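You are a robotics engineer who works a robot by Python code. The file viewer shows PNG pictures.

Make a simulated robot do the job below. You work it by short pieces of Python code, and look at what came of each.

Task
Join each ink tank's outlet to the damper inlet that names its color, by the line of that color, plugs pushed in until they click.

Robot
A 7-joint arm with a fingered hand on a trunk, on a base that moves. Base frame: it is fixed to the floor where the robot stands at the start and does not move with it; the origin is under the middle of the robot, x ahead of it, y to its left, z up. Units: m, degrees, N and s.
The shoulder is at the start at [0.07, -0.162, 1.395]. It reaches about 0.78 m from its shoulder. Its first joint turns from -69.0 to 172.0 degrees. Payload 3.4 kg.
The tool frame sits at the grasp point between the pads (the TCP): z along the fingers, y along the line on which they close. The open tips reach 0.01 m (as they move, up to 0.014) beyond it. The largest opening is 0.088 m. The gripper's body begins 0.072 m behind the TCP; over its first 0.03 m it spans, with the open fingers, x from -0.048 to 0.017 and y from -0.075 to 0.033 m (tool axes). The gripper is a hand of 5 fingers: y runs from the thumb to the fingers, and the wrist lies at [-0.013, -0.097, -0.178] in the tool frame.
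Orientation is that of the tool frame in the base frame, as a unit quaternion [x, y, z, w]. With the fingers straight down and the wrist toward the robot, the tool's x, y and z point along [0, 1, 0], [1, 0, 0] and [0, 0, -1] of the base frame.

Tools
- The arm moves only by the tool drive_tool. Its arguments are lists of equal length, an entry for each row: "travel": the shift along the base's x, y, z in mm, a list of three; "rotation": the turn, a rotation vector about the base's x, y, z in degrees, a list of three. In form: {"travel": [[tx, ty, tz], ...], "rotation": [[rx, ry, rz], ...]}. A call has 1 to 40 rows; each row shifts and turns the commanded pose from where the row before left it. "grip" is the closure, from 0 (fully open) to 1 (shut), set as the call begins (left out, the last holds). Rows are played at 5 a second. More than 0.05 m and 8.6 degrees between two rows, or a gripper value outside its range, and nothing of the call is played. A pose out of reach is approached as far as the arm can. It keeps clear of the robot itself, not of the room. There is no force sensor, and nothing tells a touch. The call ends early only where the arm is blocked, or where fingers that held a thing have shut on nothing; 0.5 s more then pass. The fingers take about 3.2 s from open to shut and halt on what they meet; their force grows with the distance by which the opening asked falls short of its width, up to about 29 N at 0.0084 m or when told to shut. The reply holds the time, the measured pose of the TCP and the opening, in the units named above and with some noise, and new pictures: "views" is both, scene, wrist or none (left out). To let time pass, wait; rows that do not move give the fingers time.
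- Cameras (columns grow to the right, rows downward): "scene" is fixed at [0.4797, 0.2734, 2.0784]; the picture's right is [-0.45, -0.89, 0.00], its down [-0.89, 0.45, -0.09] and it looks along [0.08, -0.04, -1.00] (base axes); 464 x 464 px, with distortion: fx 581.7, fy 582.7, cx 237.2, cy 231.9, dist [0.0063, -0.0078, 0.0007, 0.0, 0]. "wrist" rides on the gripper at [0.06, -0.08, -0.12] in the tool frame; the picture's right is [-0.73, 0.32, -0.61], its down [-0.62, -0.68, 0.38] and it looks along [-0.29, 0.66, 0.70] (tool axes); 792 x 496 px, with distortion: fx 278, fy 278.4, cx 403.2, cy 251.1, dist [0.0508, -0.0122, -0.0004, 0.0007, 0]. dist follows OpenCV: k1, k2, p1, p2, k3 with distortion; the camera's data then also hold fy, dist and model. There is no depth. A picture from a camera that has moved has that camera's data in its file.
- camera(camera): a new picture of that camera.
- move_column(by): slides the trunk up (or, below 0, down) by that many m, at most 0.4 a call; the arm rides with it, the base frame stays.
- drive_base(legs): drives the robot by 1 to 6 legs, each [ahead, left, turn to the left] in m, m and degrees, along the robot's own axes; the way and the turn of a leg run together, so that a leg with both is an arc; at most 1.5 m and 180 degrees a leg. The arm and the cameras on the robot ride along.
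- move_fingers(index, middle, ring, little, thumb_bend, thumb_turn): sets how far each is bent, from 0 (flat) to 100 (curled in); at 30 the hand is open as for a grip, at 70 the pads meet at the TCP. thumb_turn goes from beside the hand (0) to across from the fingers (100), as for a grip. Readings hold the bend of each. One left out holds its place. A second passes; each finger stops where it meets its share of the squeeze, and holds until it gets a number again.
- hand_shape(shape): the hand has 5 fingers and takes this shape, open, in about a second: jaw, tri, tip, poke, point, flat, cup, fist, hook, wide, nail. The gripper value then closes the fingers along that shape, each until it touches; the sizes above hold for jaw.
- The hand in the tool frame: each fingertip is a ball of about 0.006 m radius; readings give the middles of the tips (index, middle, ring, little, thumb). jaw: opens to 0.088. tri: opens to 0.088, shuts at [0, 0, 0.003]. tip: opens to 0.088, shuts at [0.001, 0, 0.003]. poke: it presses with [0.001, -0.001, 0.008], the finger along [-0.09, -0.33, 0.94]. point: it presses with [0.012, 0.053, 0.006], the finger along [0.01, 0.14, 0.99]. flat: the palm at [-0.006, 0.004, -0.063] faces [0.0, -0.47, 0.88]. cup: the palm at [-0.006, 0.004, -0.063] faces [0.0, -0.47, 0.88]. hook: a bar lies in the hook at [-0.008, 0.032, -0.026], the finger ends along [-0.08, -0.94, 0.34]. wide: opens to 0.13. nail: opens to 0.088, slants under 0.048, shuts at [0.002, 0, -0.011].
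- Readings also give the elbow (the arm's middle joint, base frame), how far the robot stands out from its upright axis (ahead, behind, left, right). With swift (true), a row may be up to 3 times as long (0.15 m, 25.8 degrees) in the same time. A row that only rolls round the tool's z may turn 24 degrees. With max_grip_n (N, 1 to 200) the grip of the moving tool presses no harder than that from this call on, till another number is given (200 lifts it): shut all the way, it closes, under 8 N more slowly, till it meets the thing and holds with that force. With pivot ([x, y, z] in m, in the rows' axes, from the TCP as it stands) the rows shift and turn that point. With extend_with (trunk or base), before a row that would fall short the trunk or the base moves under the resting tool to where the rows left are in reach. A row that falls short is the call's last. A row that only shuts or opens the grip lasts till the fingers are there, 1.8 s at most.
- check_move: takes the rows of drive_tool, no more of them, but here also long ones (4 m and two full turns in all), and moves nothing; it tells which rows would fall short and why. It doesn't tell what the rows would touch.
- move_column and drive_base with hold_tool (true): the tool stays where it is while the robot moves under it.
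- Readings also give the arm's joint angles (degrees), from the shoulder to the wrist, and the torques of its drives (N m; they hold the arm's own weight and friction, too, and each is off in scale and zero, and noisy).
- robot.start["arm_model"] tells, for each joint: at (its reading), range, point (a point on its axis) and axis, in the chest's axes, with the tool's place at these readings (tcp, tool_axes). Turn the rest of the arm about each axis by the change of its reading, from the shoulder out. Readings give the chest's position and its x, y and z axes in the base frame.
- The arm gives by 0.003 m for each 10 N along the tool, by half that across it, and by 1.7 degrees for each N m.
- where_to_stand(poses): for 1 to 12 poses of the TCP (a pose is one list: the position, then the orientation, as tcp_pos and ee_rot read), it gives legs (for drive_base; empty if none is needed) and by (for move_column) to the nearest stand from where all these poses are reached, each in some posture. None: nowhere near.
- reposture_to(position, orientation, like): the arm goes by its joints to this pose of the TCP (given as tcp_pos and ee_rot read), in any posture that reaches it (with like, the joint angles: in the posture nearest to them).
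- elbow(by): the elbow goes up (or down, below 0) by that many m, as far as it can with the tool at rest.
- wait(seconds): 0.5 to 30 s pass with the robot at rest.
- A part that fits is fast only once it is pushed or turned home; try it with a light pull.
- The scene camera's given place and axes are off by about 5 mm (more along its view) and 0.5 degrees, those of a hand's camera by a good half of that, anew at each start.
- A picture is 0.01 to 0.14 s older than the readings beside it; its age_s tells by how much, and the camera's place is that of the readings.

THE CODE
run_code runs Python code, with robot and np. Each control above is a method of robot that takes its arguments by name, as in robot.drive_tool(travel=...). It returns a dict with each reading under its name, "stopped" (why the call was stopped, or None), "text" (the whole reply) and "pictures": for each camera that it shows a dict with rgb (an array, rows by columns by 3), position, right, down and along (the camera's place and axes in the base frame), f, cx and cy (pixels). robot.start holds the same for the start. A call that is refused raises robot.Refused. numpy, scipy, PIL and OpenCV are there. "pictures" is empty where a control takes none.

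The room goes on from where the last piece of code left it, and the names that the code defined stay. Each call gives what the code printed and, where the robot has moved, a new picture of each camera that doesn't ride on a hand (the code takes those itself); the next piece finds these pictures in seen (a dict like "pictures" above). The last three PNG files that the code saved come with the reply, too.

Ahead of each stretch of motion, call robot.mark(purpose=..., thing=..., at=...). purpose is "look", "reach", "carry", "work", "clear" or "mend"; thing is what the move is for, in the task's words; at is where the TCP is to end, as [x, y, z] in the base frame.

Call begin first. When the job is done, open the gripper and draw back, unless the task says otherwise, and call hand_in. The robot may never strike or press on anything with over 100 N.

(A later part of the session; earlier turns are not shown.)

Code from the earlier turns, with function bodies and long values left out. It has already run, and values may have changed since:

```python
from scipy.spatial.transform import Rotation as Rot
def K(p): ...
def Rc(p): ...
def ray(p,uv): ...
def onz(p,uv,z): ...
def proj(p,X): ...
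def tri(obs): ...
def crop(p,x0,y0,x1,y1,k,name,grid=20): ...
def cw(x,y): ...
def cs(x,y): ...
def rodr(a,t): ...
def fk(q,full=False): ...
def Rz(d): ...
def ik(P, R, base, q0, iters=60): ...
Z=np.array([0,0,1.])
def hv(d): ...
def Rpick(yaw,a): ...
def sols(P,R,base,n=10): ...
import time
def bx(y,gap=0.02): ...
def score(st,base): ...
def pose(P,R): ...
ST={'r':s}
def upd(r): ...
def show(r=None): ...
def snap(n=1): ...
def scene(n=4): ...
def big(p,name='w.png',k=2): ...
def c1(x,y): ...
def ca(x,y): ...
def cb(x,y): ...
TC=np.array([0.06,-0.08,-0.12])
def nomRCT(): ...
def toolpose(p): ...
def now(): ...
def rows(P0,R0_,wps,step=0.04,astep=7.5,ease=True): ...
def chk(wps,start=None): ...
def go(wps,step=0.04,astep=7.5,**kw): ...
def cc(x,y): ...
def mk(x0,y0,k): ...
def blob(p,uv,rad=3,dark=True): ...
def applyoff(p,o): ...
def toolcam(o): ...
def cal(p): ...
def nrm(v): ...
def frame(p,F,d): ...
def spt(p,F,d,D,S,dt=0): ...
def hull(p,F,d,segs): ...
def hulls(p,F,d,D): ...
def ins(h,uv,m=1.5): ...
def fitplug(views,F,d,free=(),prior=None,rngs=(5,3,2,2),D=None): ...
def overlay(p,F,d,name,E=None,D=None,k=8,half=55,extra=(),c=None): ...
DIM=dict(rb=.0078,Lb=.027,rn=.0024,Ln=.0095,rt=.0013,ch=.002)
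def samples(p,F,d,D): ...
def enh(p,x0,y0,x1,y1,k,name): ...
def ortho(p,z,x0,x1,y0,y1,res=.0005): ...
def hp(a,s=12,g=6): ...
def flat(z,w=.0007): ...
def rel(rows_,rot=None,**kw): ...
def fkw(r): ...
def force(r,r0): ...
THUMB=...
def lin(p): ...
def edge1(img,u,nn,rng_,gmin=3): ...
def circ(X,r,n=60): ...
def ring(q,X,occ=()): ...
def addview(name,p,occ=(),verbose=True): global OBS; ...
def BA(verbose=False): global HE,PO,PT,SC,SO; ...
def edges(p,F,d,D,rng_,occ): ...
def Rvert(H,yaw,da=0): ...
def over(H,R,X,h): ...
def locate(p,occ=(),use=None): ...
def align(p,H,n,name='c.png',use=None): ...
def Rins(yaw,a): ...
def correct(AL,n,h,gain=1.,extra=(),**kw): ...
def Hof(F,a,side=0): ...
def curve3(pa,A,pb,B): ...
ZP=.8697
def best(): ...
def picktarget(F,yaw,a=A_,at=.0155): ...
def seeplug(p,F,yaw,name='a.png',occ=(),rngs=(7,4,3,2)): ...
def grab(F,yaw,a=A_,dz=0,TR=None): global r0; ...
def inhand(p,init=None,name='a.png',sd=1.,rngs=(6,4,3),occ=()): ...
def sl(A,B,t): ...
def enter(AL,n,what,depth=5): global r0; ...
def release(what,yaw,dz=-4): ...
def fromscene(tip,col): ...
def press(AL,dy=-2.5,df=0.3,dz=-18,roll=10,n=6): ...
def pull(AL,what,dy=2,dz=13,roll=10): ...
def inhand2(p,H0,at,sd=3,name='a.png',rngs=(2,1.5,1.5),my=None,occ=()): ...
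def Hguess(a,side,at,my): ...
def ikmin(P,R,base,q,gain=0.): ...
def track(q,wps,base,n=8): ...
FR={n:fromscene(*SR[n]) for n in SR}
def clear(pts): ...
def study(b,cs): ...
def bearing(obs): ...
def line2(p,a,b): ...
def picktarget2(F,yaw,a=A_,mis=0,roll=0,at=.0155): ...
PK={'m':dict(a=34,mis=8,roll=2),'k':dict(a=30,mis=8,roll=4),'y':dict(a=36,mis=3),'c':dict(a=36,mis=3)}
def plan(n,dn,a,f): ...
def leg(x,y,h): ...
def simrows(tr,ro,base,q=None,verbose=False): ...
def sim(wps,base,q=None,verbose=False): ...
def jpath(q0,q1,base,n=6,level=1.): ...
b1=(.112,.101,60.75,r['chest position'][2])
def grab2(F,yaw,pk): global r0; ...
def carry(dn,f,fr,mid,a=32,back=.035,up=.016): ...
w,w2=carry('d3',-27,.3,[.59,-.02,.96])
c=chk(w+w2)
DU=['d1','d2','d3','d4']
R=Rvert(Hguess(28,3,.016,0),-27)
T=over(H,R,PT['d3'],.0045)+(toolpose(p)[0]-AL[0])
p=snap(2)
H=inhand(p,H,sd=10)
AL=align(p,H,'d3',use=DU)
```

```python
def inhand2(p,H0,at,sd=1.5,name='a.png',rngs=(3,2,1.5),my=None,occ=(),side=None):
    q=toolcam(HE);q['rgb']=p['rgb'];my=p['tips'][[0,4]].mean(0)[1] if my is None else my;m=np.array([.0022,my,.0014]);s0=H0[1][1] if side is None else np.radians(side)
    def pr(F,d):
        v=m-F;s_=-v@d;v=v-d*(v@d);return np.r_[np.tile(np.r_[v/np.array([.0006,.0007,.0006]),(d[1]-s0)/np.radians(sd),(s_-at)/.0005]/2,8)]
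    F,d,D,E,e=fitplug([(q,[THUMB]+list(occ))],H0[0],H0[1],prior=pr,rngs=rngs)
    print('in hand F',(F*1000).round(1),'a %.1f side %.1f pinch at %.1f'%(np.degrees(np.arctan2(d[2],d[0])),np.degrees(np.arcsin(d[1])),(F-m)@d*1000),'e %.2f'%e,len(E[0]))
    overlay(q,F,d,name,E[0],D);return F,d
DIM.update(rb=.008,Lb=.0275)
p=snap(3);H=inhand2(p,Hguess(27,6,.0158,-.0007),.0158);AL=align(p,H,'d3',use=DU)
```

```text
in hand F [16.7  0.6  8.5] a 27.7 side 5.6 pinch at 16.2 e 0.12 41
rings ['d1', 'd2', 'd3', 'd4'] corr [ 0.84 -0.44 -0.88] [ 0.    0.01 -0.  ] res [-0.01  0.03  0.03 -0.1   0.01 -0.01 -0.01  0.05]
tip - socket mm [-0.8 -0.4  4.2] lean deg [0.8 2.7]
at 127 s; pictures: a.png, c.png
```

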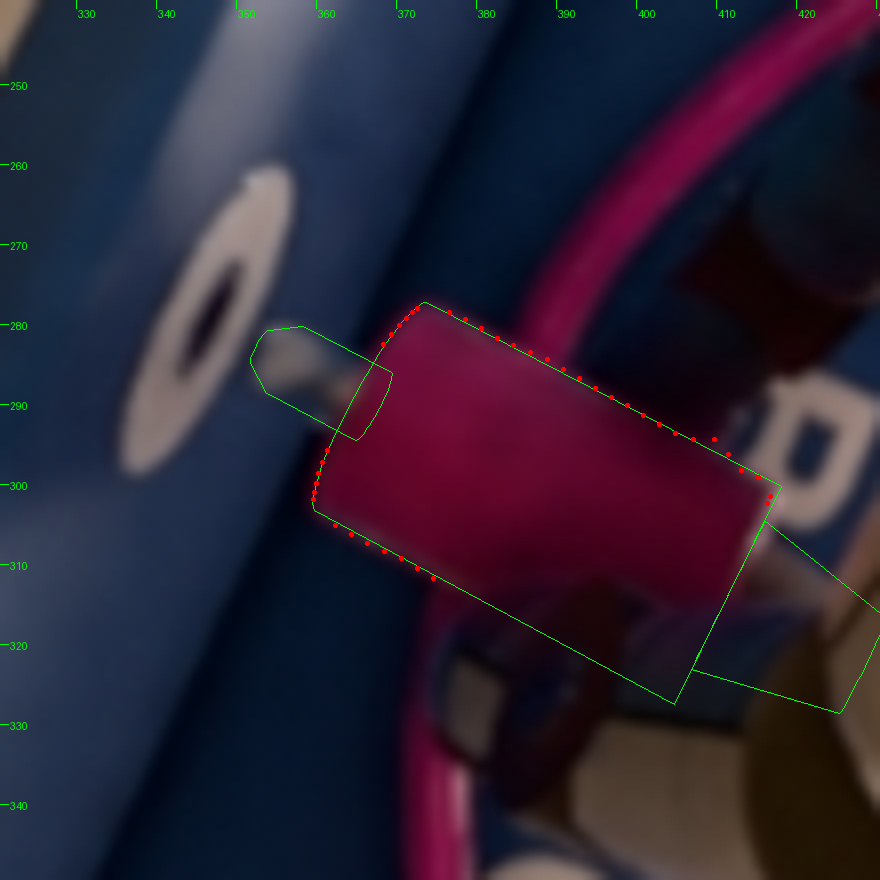

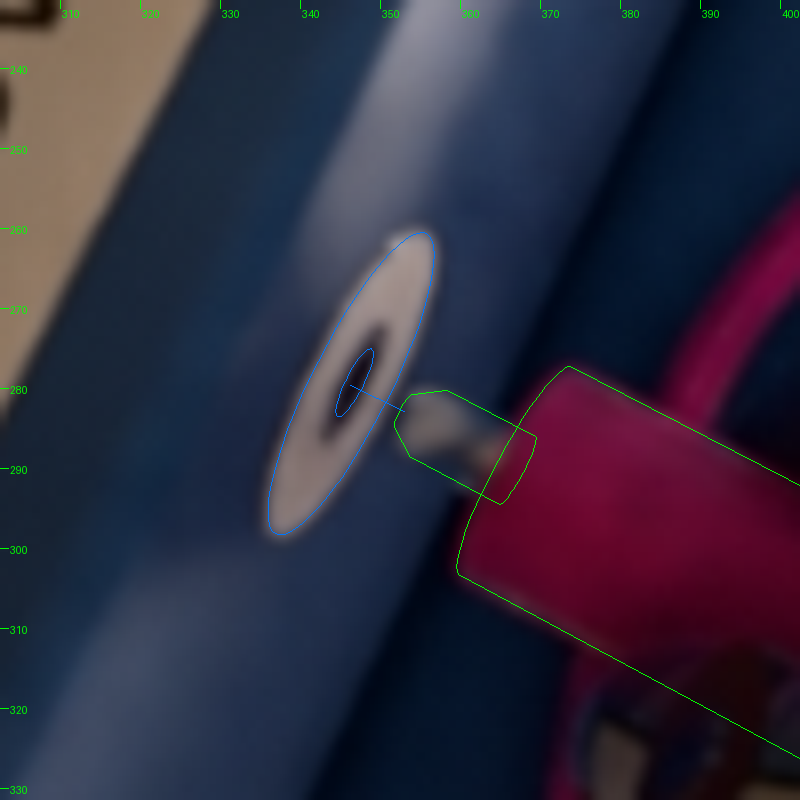

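```python
p=enter(AL,'d3',"magenta line's right plug into the MAGENTA damper inlet");A2=align(p,H,'d3',use=DU);crop(p,320,240,440,360,8,'a.png',10)
```

```text
t 128.5 tcp [0.7571, 0.0261, 0.9308] [0.186, 0.838, -0.138, 0.495] gap 0.0128 q [74.0, 118.2, -115.4, 120.5, -16.4, -47.4, 45.6] tau [-0.93, 3.82, 3.31, 0.87, 0.08, 0.1, 0.11] elbow [0.4763, -0.1614, 1.1936] chest [0.1127, 0.0999, 1.1742] [0.1113, 0.0987, 60.7]
cam tcp [0.7581 0.0283 0.9303] fk [0.7561 0.029  0.9328] tips [0.0009, 0.0107, 0.002] [-0.0013, -0.012, 0.0013] [65.0, 100.0, 100.0, 100.0, 64.0, 100.0]
force [0.0954 0.5482 3.484 ]
rings ['d1', 'd2', 'd3', 'd4'] corr [0.38 0.93 0.4 ] [ 0.14  0.06 -0.03] res [ 0.22 -0.7  -0.31  0.46 -0.14  0.68  0.2  -0.33]
tip - socket mm [ 0.7  2.4 -2.9] lean deg [0.9 2.9]
at 129 s; pictures: scene, c.png, a.png
```

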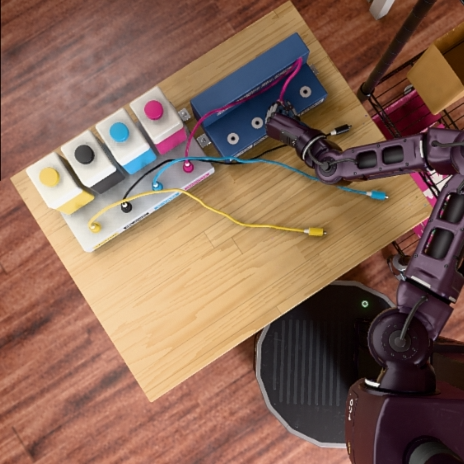

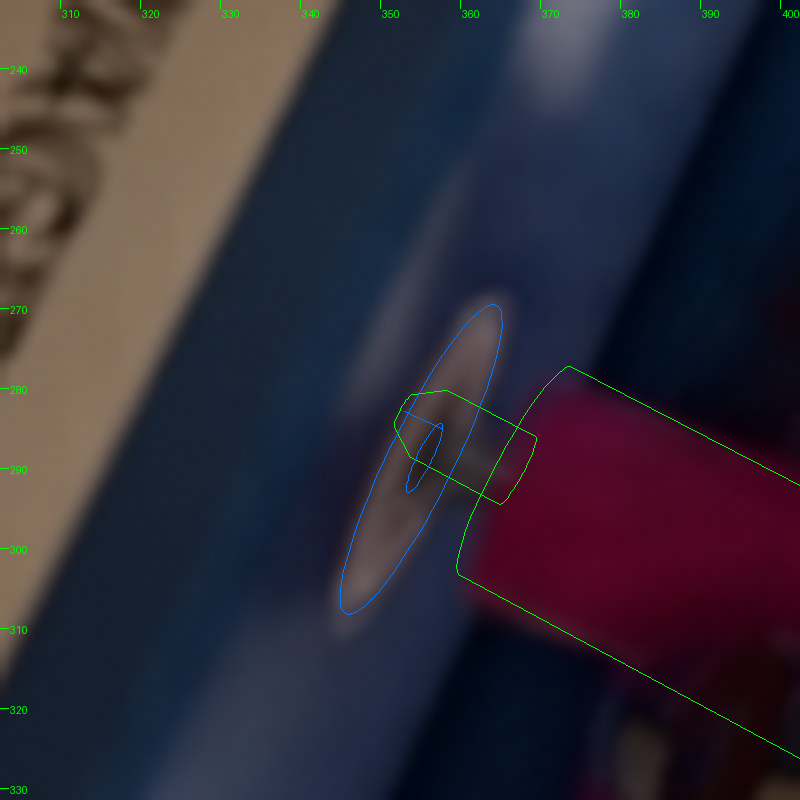

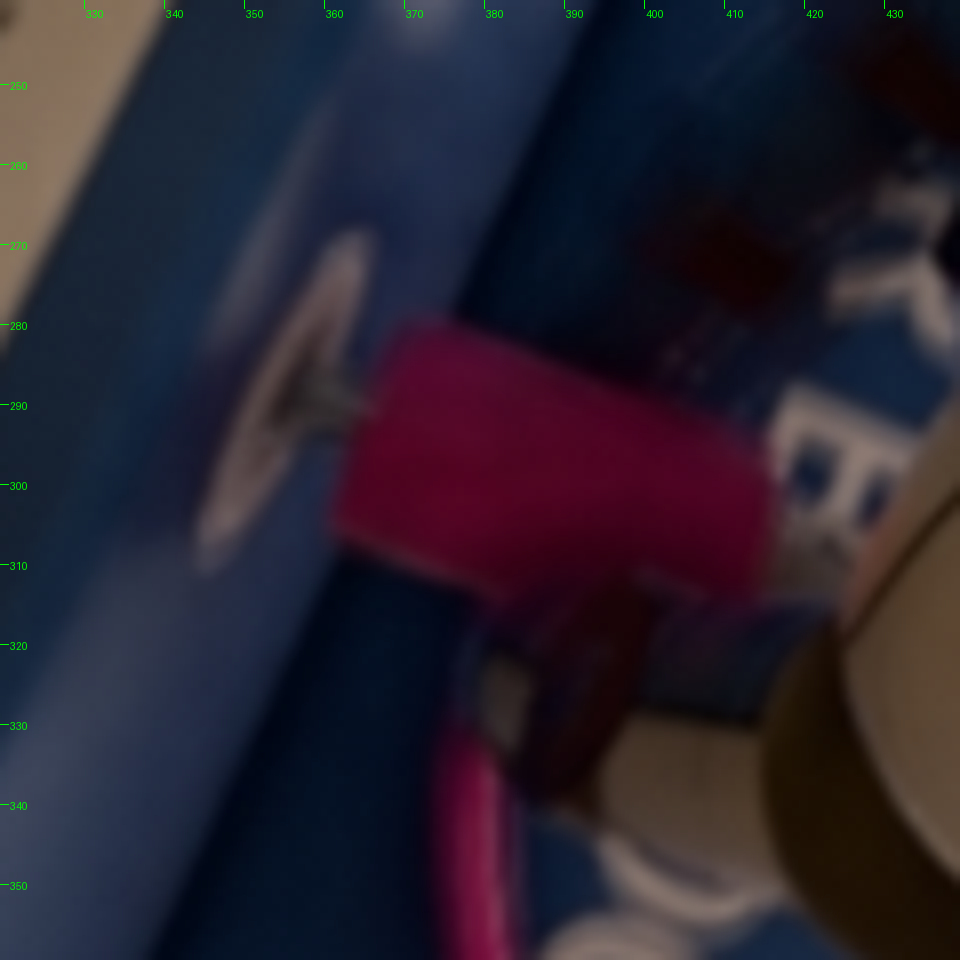

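```python
def bright(p,g=.6): q=dict(p);q['rgb']=((p['rgb']/255.)**g*255).astype(np.uint8);return q
time.sleep(1.0);p=snap(2);A2=align(p,H,'d3',use=DU);crop(bright(p),320,240,440,360,8,'a.png',10)
```

```text
rings ['d1', 'd2', 'd3', 'd4'] corr [-0.31 -0.8  -0.27] [0.02 0.01 0.18] res [ 0.2   0.   -0.04  0.04  0.02  0.05 -0.16 -0.12]
tip - socket mm [-0.1 -0.2 -4.6] lean deg [0.8 2.6]
at 129 s; pictures: c.png, a.png
```

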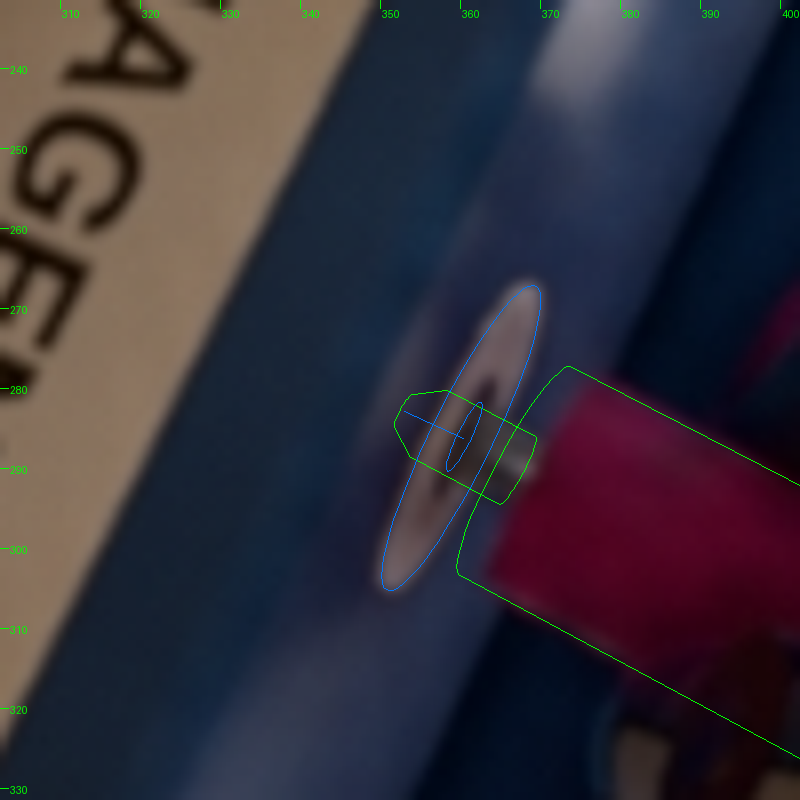

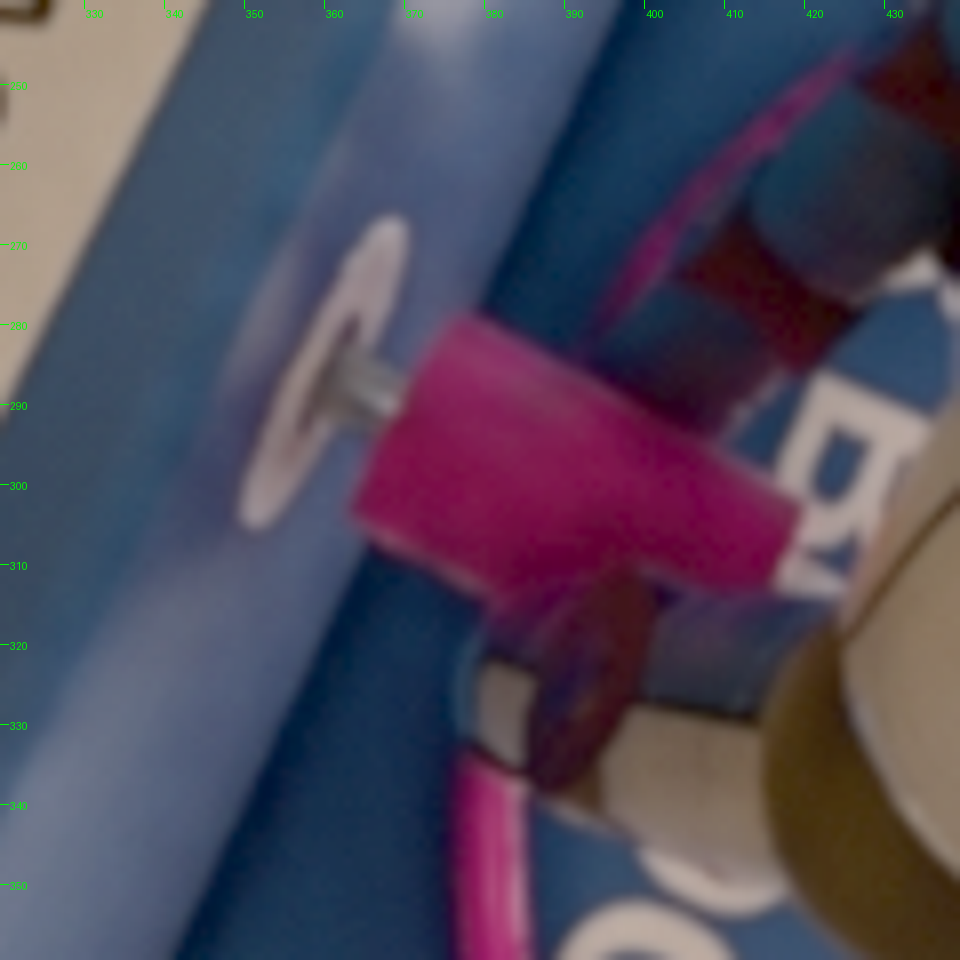

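```python
p=press(AL,dy=-.7,df=.3,dz=-18,roll=7);crop(bright(p),320,240,440,360,8,'a.png',10)
```

```text
t 130.7 tcp [0.757, 0.0266, 0.9185] [0.214, 0.826, -0.09, 0.513] gap 0.0113 q [81.6, 118.2, -125.7, 117.7, -29.1, -48.4, 57.0] tau [-3.09, 1.14, -1.44, 0.4, 1.38, 1.52, 0.34] elbow [0.4722, -0.1675, 1.1762] chest [0.1101, 0.1009, 1.173] [0.1113, 0.0987, 60.7]
cam tcp [0.7573 0.0248 0.9172] fk [0.7568 0.0273 0.9173] tips [-0.0006, 0.0122, 0.0035] [-0.0032, -0.0104, 0.0013] [64.0, 100.0, 100.0, 100.0, 65.0, 100.0]
force [-4.17   -0.574  17.7322]
at 131 s; pictures: scene, a.png
```

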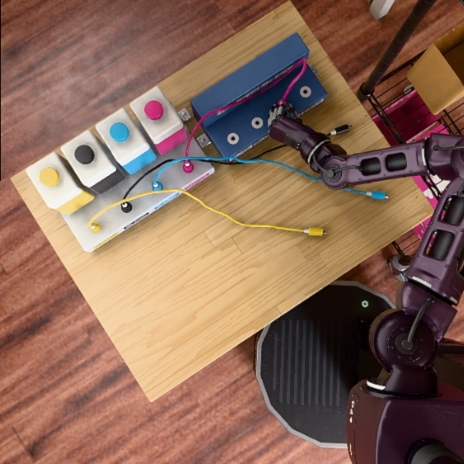

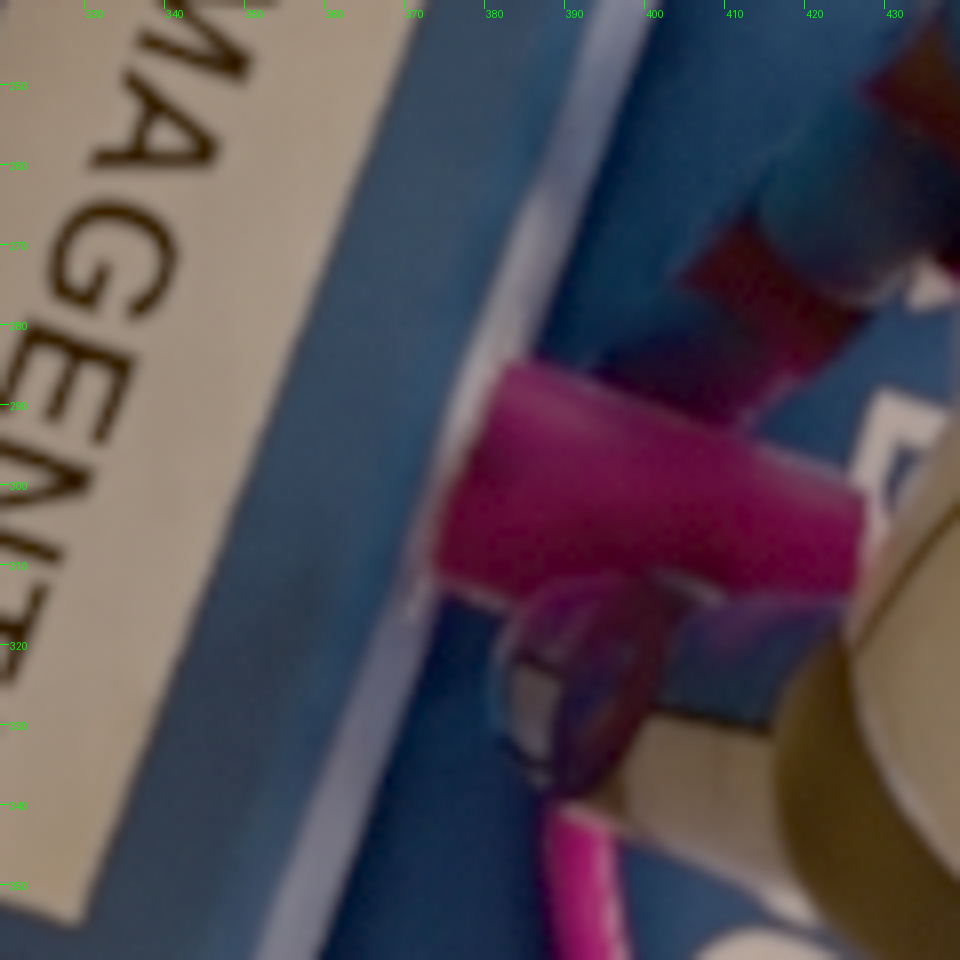

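```python
p=pull(AL,"magenta line's plug in the damper inlet",dy=0,dz=14,roll=5);crop(bright(p),320,240,440,360,8,'b.png',10)
```

```text
t 131.9 tcp [0.7579, 0.0245, 0.9255] [0.191, 0.835, -0.127, 0.499] gap 0.0112 q [75.7, 118.3, -118.4, 119.9, -20.1, -47.5, 48.7] tau [-0.12, 5.74, 6.92, 0.57, -1.01, -1.19, -0.07] elbow [0.4753, -0.1621, 1.1896] chest [0.114, 0.1004, 1.1729] [0.1113, 0.0987, 60.7]
cam tcp [0.7582 0.0257 0.9249] fk [0.7546 0.0266 0.9268] tips [0.0008, 0.0113, 0.003] [0.0041, -0.0111, 0.002] [65.0, 100.0, 100.0, 100.0, 64.0, 99.0]
force [ 2.3485  2.2315 -8.0336]
at 132 s; pictures: scene, b.png
```

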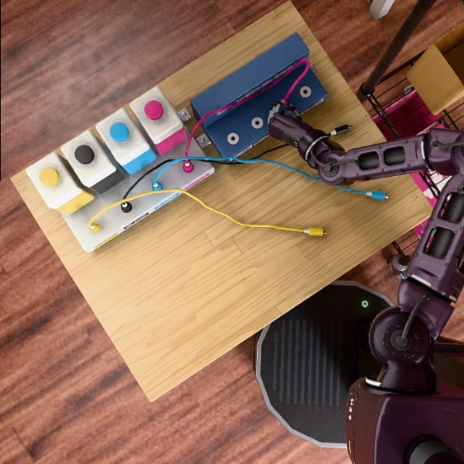

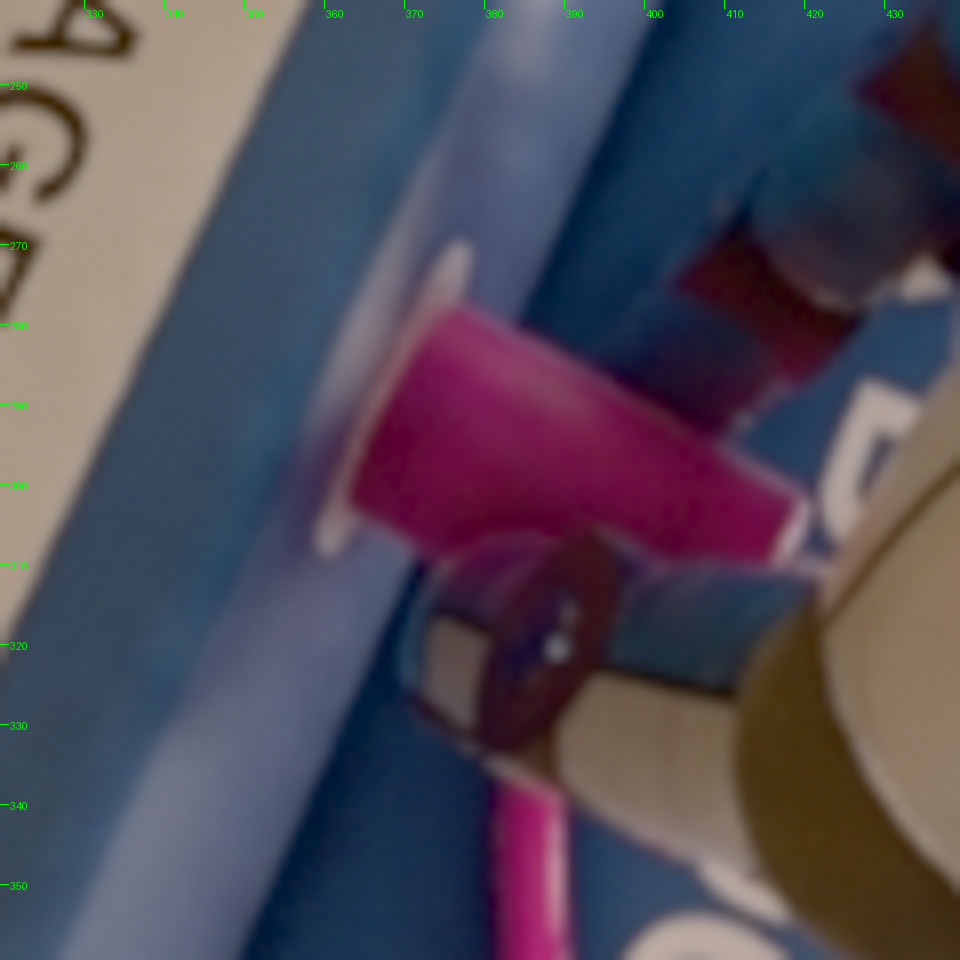

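```python
Tk,Rk=picktarget2(*FR['k'],**PK['k']);P,R=now()
print('wrist at pick',Tk+Rk@np.array([-.013,-.097,-.178]),'cam',Tk+Rk@TC)
back=[(P-hv(-27)*.03+Z*.006,R),(P-hv(-27)*.07+Z*.03,R)]
for fr in(.35,.6,.85):
  for mid in([.62,.0,.97],[.65,-.03,.96],[.58,.02,.96],[.62,.04,.94]):
    print(fr,mid,end=' ');sim(back+[(np.array(mid),sl(R,Rk,fr)),(Tk+Z*.04-np.array([.015,0,0]),Rk),(Tk,Rk)],b1)
```

```text
wrist at pick [0.7472 0.0341 1.0236] cam [ 0.7343 -0.0586  1.0087]
0.35 [0.62, 0.0, 0.97] margin 2.2 max step 11 end [-55. 118. -33.  75. -29.  68.  23.] elbow [0.59 0.05 1.23] post 0.139 cam z 0.931
0.35 [0.65, -0.03, 0.96] margin 5.8 max step 13 end [-50. 115. -32.  75. -36.  70.  27.] elbow [0.59 0.04 1.23] post 0.141 cam z 0.931
0.35 [0.58, 0.02, 0.96] margin -31.9 max step 10 end [-56. 119. -34.  75. -27.  67.  22.] elbow [0.59 0.06 1.23] post 0.136 cam z 0.931
0.35 [0.62, 0.04, 0.94] margin 2.3 max step 11 end [-60. 122. -36.  75. -21.  65.  18.] elbow [0.59 0.08 1.23] post 0.161 cam z 0.931
0.6 [0.62, 0.0, 0.97] margin 4.5 max step 10 end [-58. 121. -35.  75. -24.  66.  20.] elbow [0.59 0.07 1.23] post 0.161 cam z 0.931
0.6 [0.65, -0.03, 0.96] margin 6.6 max step 11 end [-58. 120. -35.  75. -25.  66.  20.] elbow [0.59 0.07 1.23] post 0.165 cam z 0.931
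0.6 [0.58, 0.02, 0.96] margin 1.4 max step 10 end [-59. 121. -35.  75. -23.  66.  19.] elbow [0.59 0.07 1.23] post 0.159 cam z 0.931
0.6 [0.62, 0.04, 0.94] margin 4.8 max step 12 end [-61. 122. -36.  75. -20.  65.  17.] elbow [0.59 0.08 1.23] post 0.168 cam z 0.931
0.85 [0.62, 0.0, 0.97] margin 3.1 max step 11 end [-56. 119. -34.  75. -27.  67.  22.] elbow [0.59 0.06 1.23] post 0.168 cam z 0.931
0.85 [0.65, -0.03, 0.96] margin 6.7 max step 12 end [-59. 122. -35.  75. -22.  66.  19.] elbow [0.59 0.07 1.23] post 0.171 cam z 0.931
0.85 [0.58, 0.02, 0.96] margin 1.2 max step 11 end [-54. 118. -33.  75. -30.  68.  24.] elbow [0.59 0.05 1.23] post 0.166 cam z 0.931
0.85 [0.62, 0.04, 0.94] margin 4.5 max step 10 end [-57. 120. -34.  75. -26.  67.  21.] elbow [0.59 0.06 1.23] post 0.171 cam z 0.931
at 132 s; pictures: none, as the robot has not moved
```

```python
back=release("magenta line's plug in the damper inlet",-27);R=back[0][1]
p=go(back,step=.03);big(p,'b.png')
wp=[(np.array([.645,-.025,.96]),sl(R,Rk,.6)),(Tk+Z*.045-np.array([.015,0,0]),Rk),(Tk+Z*.016,Rk)];c=chk(wp+[(Tk,Rk)]);assert 'would fall short' not in c
robot.mark(purpose='reach',thing="black line's right plug",at=Tk.tolist())
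p=go(wp);big(p);F,yaw=seeplug(p,FR['k'][0]+[.002,-.001,0],FR['k'][1])
```

```text
t 133.1 tcp [0.7571, 0.0228, 0.9223] [0.192, 0.834, -0.127, 0.502] gap 0.0336 q [76.2, 117.9, -119.3, 119.3, -21.0, -47.7, 49.6] tau [-0.83, 4.25, 4.5, 1.23, -0.38, -0.24, 0.07] elbow [0.4759, -0.1651, 1.1882] chest [0.1128, 0.0998, 1.1727] [0.1113, 0.0987, 60.7]
3 rows; err mm [ 0.9 -0.7  0.5] deg [ 0.05 -0.12 -0.08]
t 134.4 tcp [0.6951, 0.0532, 0.9513] [0.192, 0.834, -0.127, 0.502] gap 0.034 q [73.1, 120.6, -115.8, 137.0, -16.5, -61.4, 43.1] tau [-0.49, 3.66, 3.97, 1.73, -0.5, -0.12, 0.09] elbow [0.4627, -0.1664, 1.2008] chest [0.1127, 0.0998, 1.1727] [0.1113, 0.0987, 60.7]
every row is in reach
fingertips at the last pose, as now bent (base frame): [[0.641, -0.07, 0.865], [0.664, -0.041, 0.9], [0.666, -0.027, 0.899], [0.667, -0.015, 0.899], [0.688, -0.068, 0.869]]
19 rows; err mm [-2.5  1.1  0.4] deg [-0.1   0.1   0.09]
t 138.7 tcp [0.6629, -0.0681, 0.8841] [0.687, -0.677, 0.21, 0.157] gap 0.034 q [-53.0, 123.1, -39.2, 78.3, -23.9, 66.0, 20.1] tau [5.05, 9.87, -0.47, -1.82, -0.16, 0.54, 0.02] elbow [0.586, 0.072, 1.2478] chest [0.1134, 0.1005, 1.1734] [0.1113, 0.0987, 60.7]
plug [ 0.668  -0.0877  0.8697] -85.7 0.56 40
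at 139 s; pictures: scene, b.png, w.png, a.png
```

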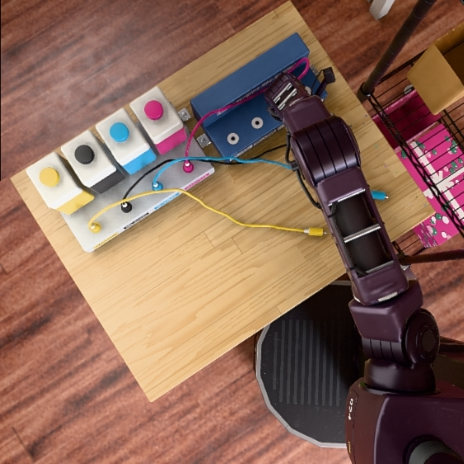

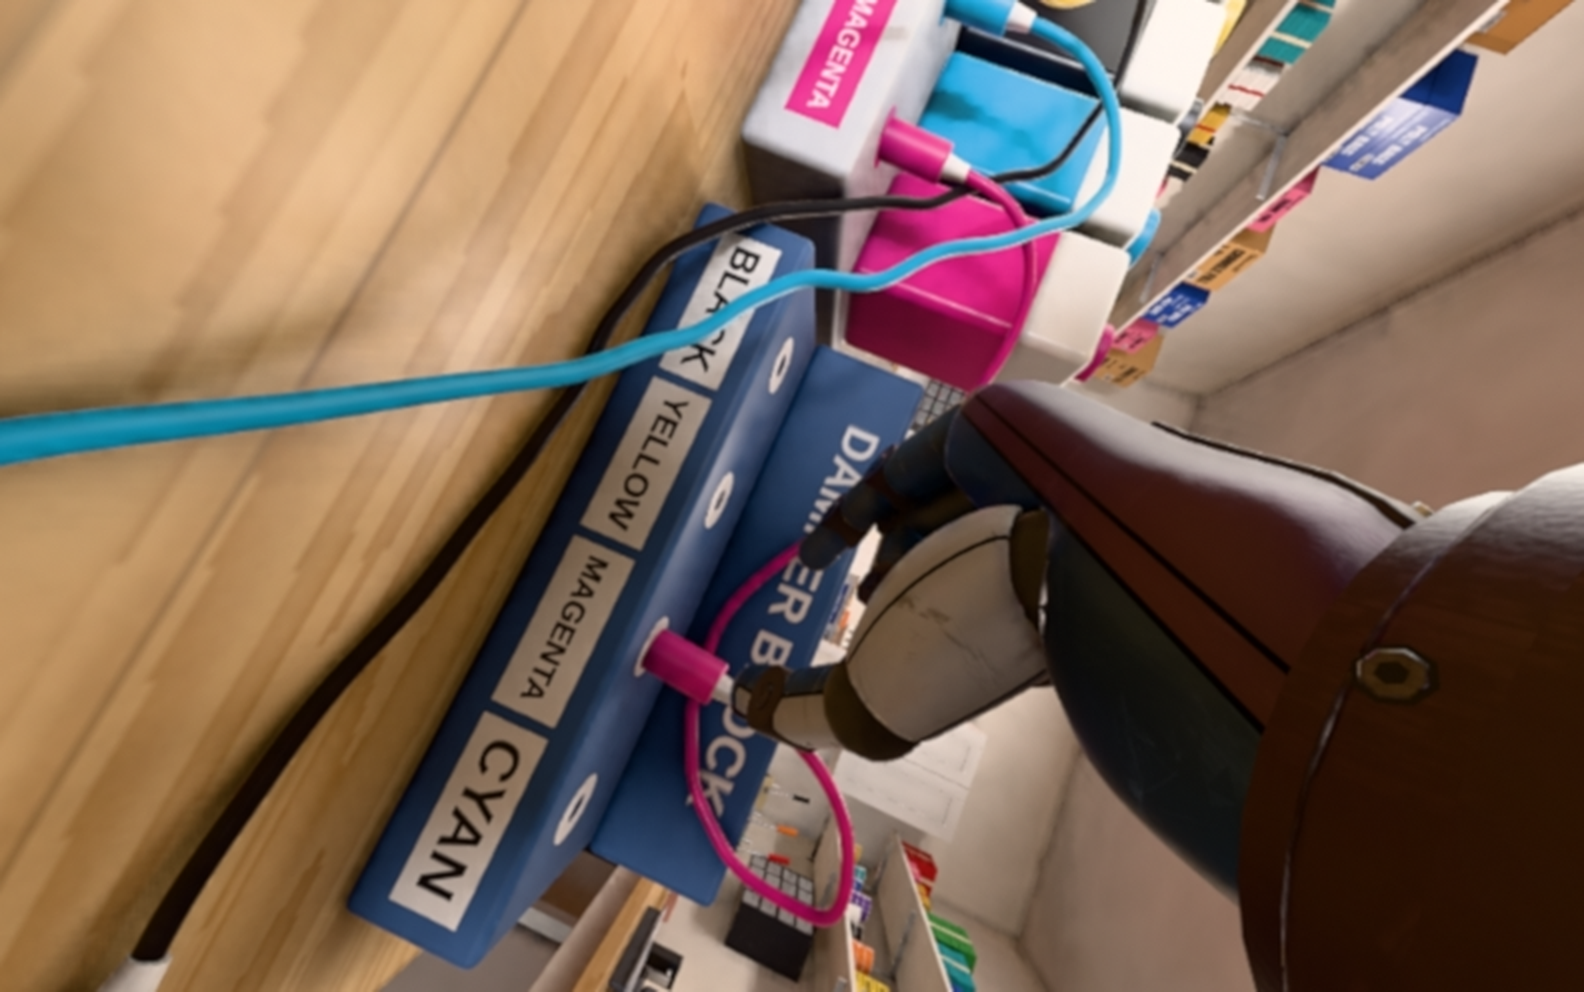

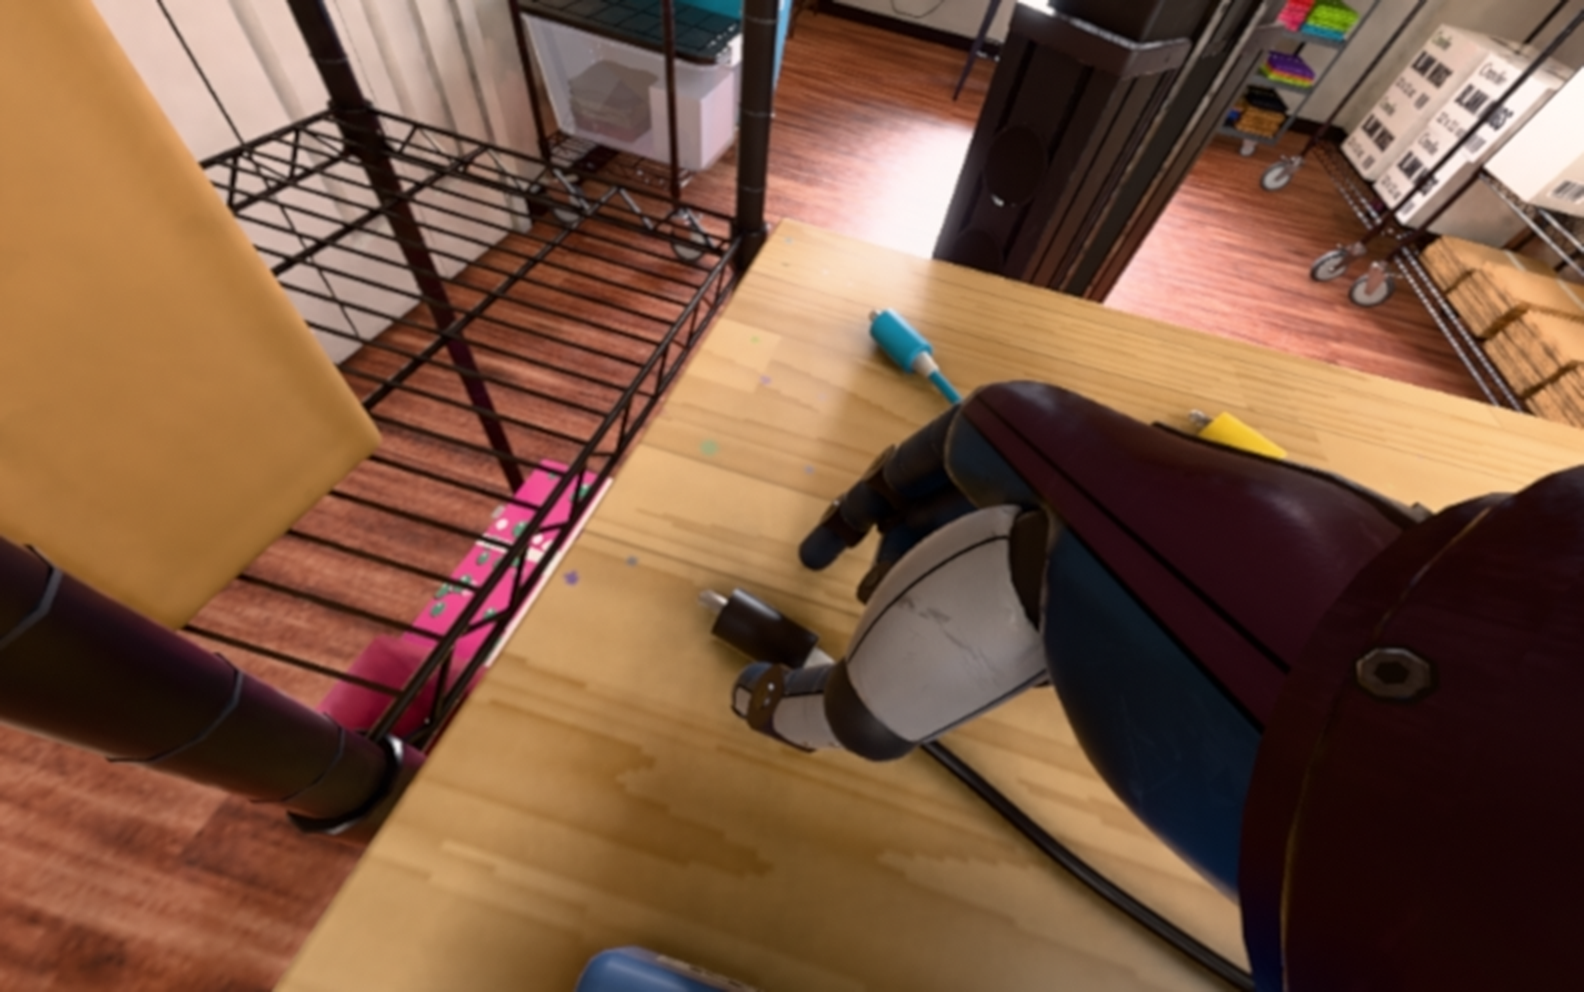

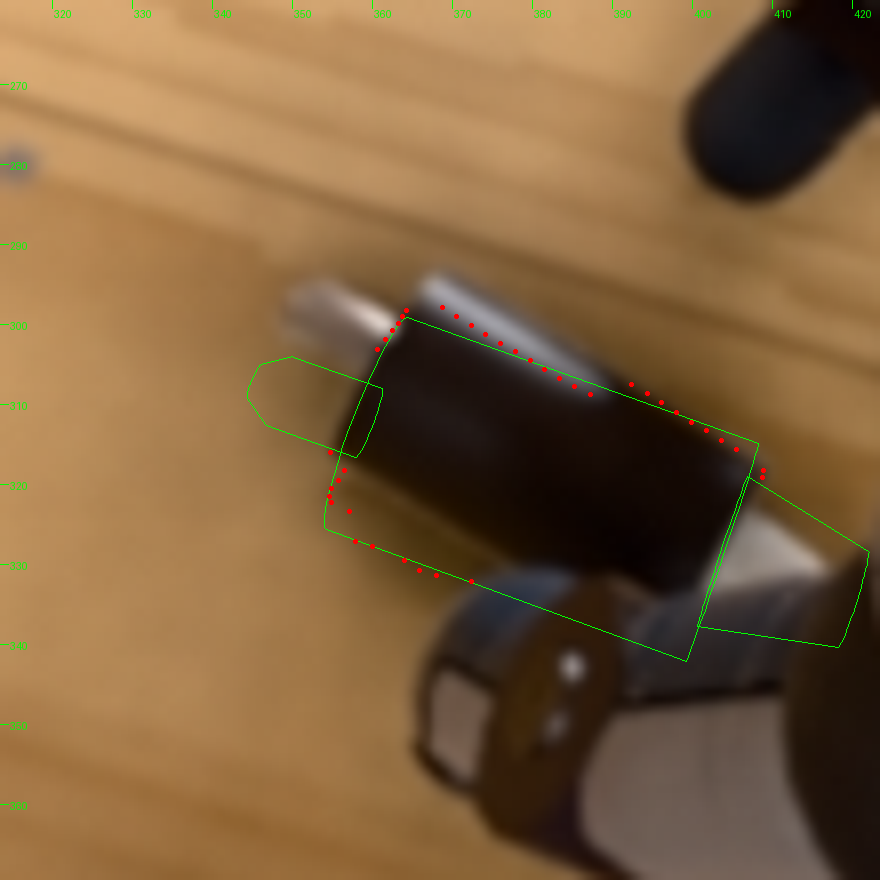

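```python
F=onz(cal(p),(361.1,304.8),ZP);b=onz(cal(p),(402.5,330),ZP);yaw=np.degrees(np.arctan2(*(F-b)[1::-1]));print(F,yaw,np.linalg.norm(F-b));overlay(cal(p),F,hv(yaw),'b.png')
PK['k']=dict(a=32,mis=5,roll=3);T,R=picktarget2(F,yaw,**PK['k']);sim([(T,R)],b1);c=chk([(T,R)]);assert 'would fall short' not in c
assert abs(yaw+96)<5
p=grab2(F,yaw,PK['k']);H=inhand2(p,Hguess(32,5,.0158,-.001),.0158)
```

```text
[ 0.6633 -0.0891  0.8697] -97.64004178226267 0.02874145738057042
margin 5.6 max step 10 end [-60. 118. -30.  69. -25.  72.  24.] elbow [0.59 0.06 1.22] post 0.224 cam z 1.007
every row is in reach
fingertips at the last pose, as now bent (base frame): [[0.643, -0.071, 0.865], [0.67, -0.043, 0.898], [0.673, -0.029, 0.897], [0.674, -0.017, 0.896], [0.69, -0.073, 0.868]]
[  2.703   -2.909  -15.8237] force [-0.7392  1.1156  4.2175] [0.6653, -0.0705, 0.871]
t 141.7 tcp [0.6645, -0.0706, 0.8717] [-0.658, 0.7, -0.21, -0.182] gap 0.0127 q [-58.5, 118.2, -31.3, 70.7, -25.9, 71.9, 24.9] tau [5.02, 8.69, 0.48, -2.28, 0.0, 0.07, 0.0] elbow [0.5926, 0.057, 1.2257] chest [0.1131, 0.101, 1.1732] [0.1113, 0.0987, 60.7]
cam tcp [ 0.6658 -0.0706  0.8711] fk [ 0.664  -0.0683  0.8727] tips [0.0002, 0.0115, 0.0029] [0.0001, -0.0121, 0.0018] [65.0, 97.0, 98.0, 99.0, 64.0, 100.0]
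force [-0.9925 -0.3277  3.1268]
in hand F [14.1 -0.4  9.8] a 31.6 side 3.1 pinch at 14.5 e 0.24 30
at 142 s; pictures: scene, b.png, a.png
```

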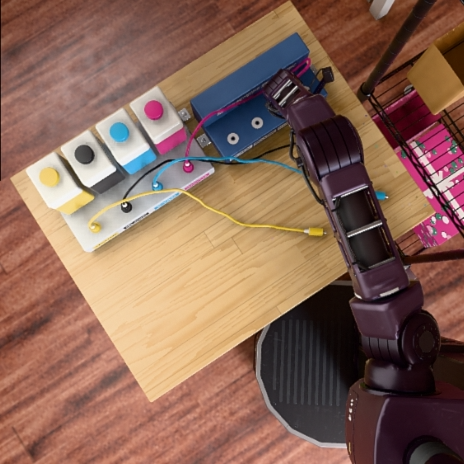

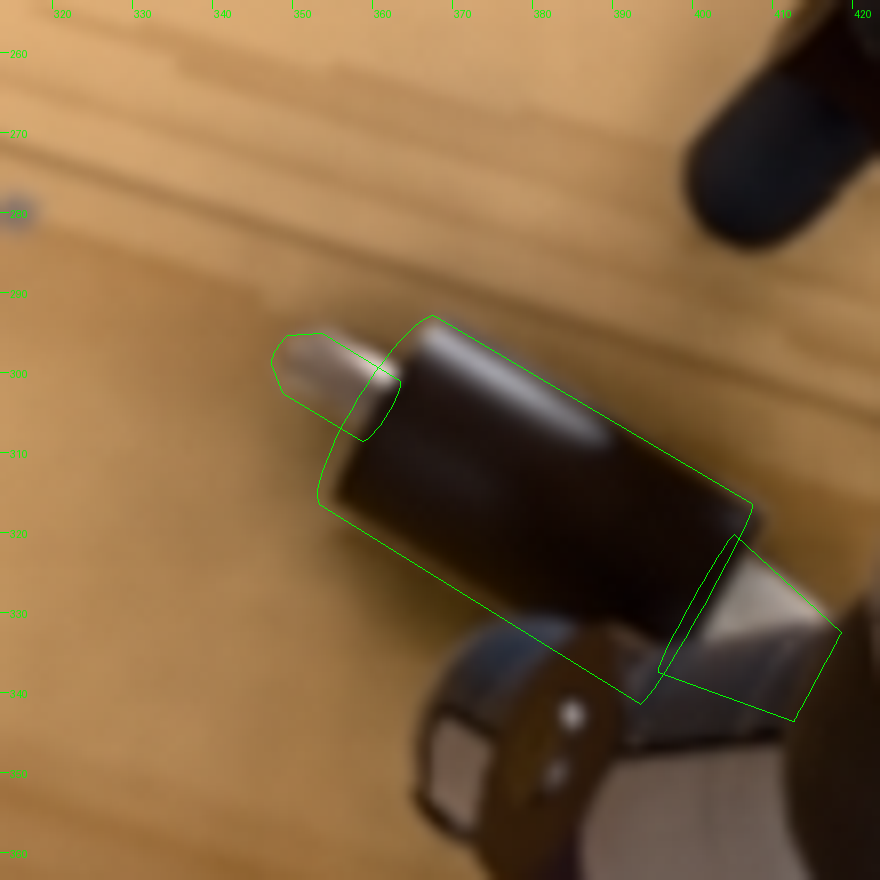

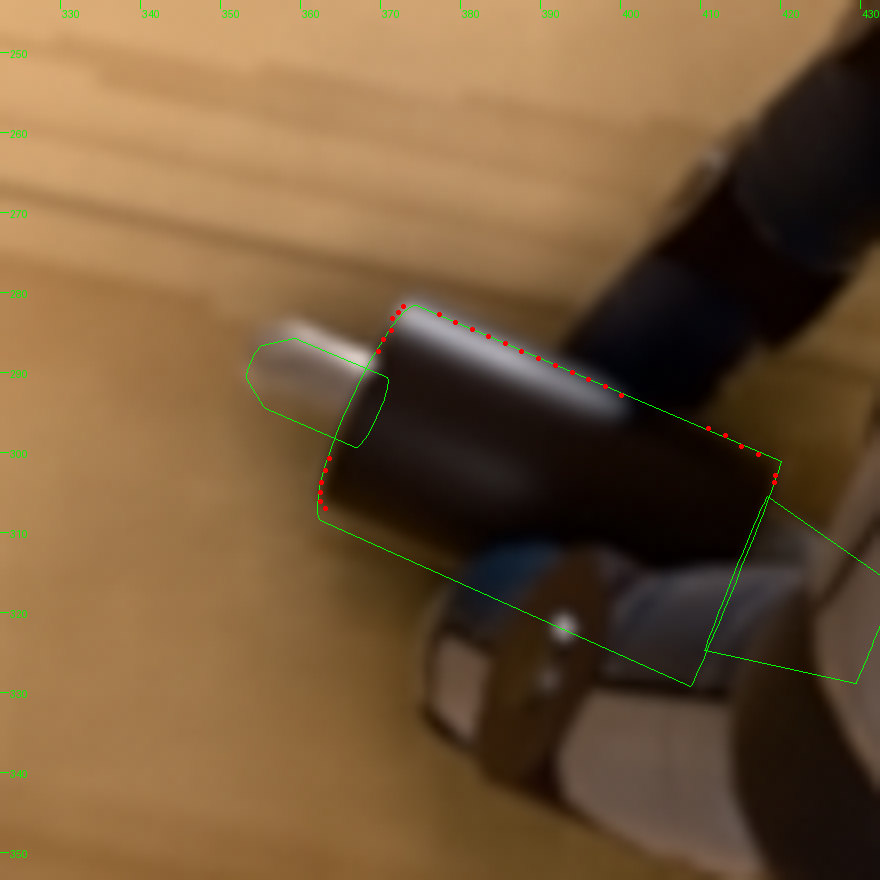

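```python
P,R=now();Re=Rins(-10,30);Te=over(Hguess(30,3,.0148,-.0005),Re,PT['d1'],0)
w=[(P+np.array([-.008,0,.035]),R),(np.array([.665,.0,.985]),sl(R,Re,.45)),(np.array([.705,.07,1.02]),sl(R,Re,.85)),(Te+np.array([-.015,-.003,.028]),Re)];w2=[(Te+Z*.003,Re),(Te-Z*.02,Rot.from_rotvec(hv(-10)*.15).as_matrix()@Re)]
sim(w+w2,b1,verbose=True);c=chk(w+w2)
```

```text
9 [-53. 120. -37.  74. -25.  72.  24.] [0.59 0.06 1.24] [0.75 0.03 1.04]
10 [-45. 123. -45.  78. -23.  71.  23.] [0.58 0.06 1.27] [0.75 0.02 1.07]
13 [-36. 125. -52.  81. -18.  68.  22.] [0.57 0.05 1.29] [0.74 0.01 1.1 ]
16 [-29. 127. -58.  85. -14.  65.  22.] [0.56 0.04 1.31] [0.73 0.   1.12]
18 [-23. 129. -62.  88. -10.  62.  22.] [0.55 0.03 1.33] [ 0.72 -0.01  1.14]
16 [-17. 131. -65.  92.  -7.  58.  23.] [0.53 0.02 1.35] [ 0.71 -0.01  1.16]
14 [-12. 133. -67.  95.  -3.  53.  23.] [0.52 0.01 1.36] [ 0.7  -0.02  1.17]
12 [ -7. 135. -70.  99.   0.  49.  23.] [0.51 0.   1.37] [ 0.68 -0.02  1.18]
10 [ -2. 137. -72. 103.   3.  43.  24.] [ 0.49 -0.01  1.38] [ 0.67 -0.02  1.19]
9 [  4. 138. -73. 107.   6.  38.  24.] [ 0.48 -0.03  1.39] [ 0.65 -0.03  1.19]
8 [ 10. 139. -75. 111.   8.  32.  24.] [ 0.46 -0.05  1.39] [ 0.64 -0.03  1.19]
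7 [ 15. 140. -76. 114.  10.  26.  24.] [ 0.45 -0.07  1.39] [ 0.62 -0.03  1.19]
7 [ 22. 140. -77. 117.  12.  19.  24.] [ 0.44 -0.09  1.38] [ 0.61 -0.03  1.19]
8 [ 28. 139. -78. 121.  14.  11.  23.] [ 0.43 -0.11  1.37] [ 0.6  -0.03  1.18]
10 [ 36. 137. -80. 124.  15.   2.  23.] [ 0.43 -0.13  1.35] [ 0.59 -0.02  1.17]
13 [ 45. 134. -82. 127.  14.  -9.  22.] [ 0.43 -0.15  1.32] [ 0.58 -0.    1.16]
14 [ 57. 126. -88. 130.   9. -24.  24.] [ 0.45 -0.16  1.26] [0.57 0.03 1.13]
15 [  71.  116. -102.  129.   -5.  -39.   31.] [ 0.48 -0.15  1.2 ] [0.57 0.06 1.08]
21 [  77.  110. -113.  123.  -16.  -41.   40.] [ 0.51 -0.13  1.18] [0.58 0.07 1.04]
24 [  83.  109. -123.  120.  -29.  -42.   54.] [ 0.51 -0.13  1.17] [0.58 0.07 1.01]
19 [  86.  109. -128.  118.  -36.  -43.   62.] [ 0.51 -0.13  1.16] [0.58 0.06 1.  ]
margin 7.0 max step 16 end [  86.  109. -128.  118.  -36.  -43.   62.] elbow [ 0.51 -0.13  1.16] post 0.165 cam z 0.909
every row is in reach
fingertips at the last pose, as now bent (base frame): [[0.749, 0.155, 0.911], [0.708, 0.143, 0.938], [0.71, 0.138, 0.952], [0.709, 0.135, 0.963], [0.744, 0.132, 0.908]]
at 142 s; pictures: scene
```

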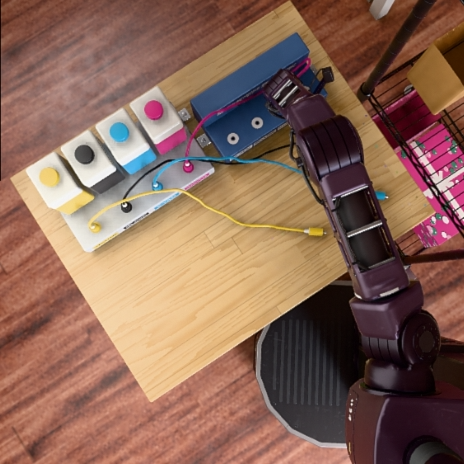

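```python
def shelfd(X): return np.hypot(X[1]-(-.2477+(X[0]-.2937)*.112),max(0,1.34-X[2]))
def simrows(tr,ro,base,q=None,verbose=False):
    q=np.array(ST['r']['joint angles']) if q is None else q;P,R=fk(q);B=Rz(base[2]);P=B@P+[base[0],base[1],base[3]];R=B@R;w=[(P,R)]
    for t,r in zip(tr,ro):P=P+np.array(t)/1000;R=Rot.from_rotvec(np.radians(r)).as_matrix()@R;w.append((P,R))
    o=track(q,w,base,3)
    if verbose:
        for x in o[2::3]:print(round(x[0]),x[2].round(),x[3][3].round(2),x[3][5].round(2))
    print('margin',round(min(x[0] for x in o),1),'max step',round(3*max(x[1] for x in o)),'end',o[-1][2].round(),'elbow',o[-1][3][3].round(2),'post',round(min(clear(x[3]) for x in o),3),'shelf',round(min(shelfd(x[3][3]) for x in o),3),'cam z',round(min((P+R@TC)[2] for P,R in w),3));return o[-1][2]
opts=[]
for m1,f1,m2,f2 in [([.665,.02,.96],.35,[.70,.09,.99],.7),([.665,.03,.97],.3,[.70,.11,1.0],.65),([.66,.01,.95],.4,[.705,.09,.98],.8)]:
    w=[(P+np.array([-.008,0,.035]),R),(np.array(m1),sl(R,Re,f1)),(np.array(m2),sl(R,Re,f2)),(Te+np.array([-.015,-.003,.028]),Re)];sim(w+w2,b1);opts.append(w)
```

```text
margin 9.1 max step 14 end [  70.  106. -118.  118.  -39.  -47.   69.] elbow [ 0.52 -0.12  1.18] post 0.207 shelf 0.111 cam z 0.909
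margin 9.1 max step 13 end [  58.  104. -108.  118.  -40.  -49.   73.] elbow [ 0.53 -0.11  1.19] post 0.214 shelf 0.118 cam z 0.909
margin 9.0 max step 14 end [  82.  108. -125.  118.  -37.  -44.   64.] elbow [ 0.51 -0.13  1.17] post 0.195 shelf 0.103 cam z 0.909
at 142 s; pictures: none, as the robot has not moved
```

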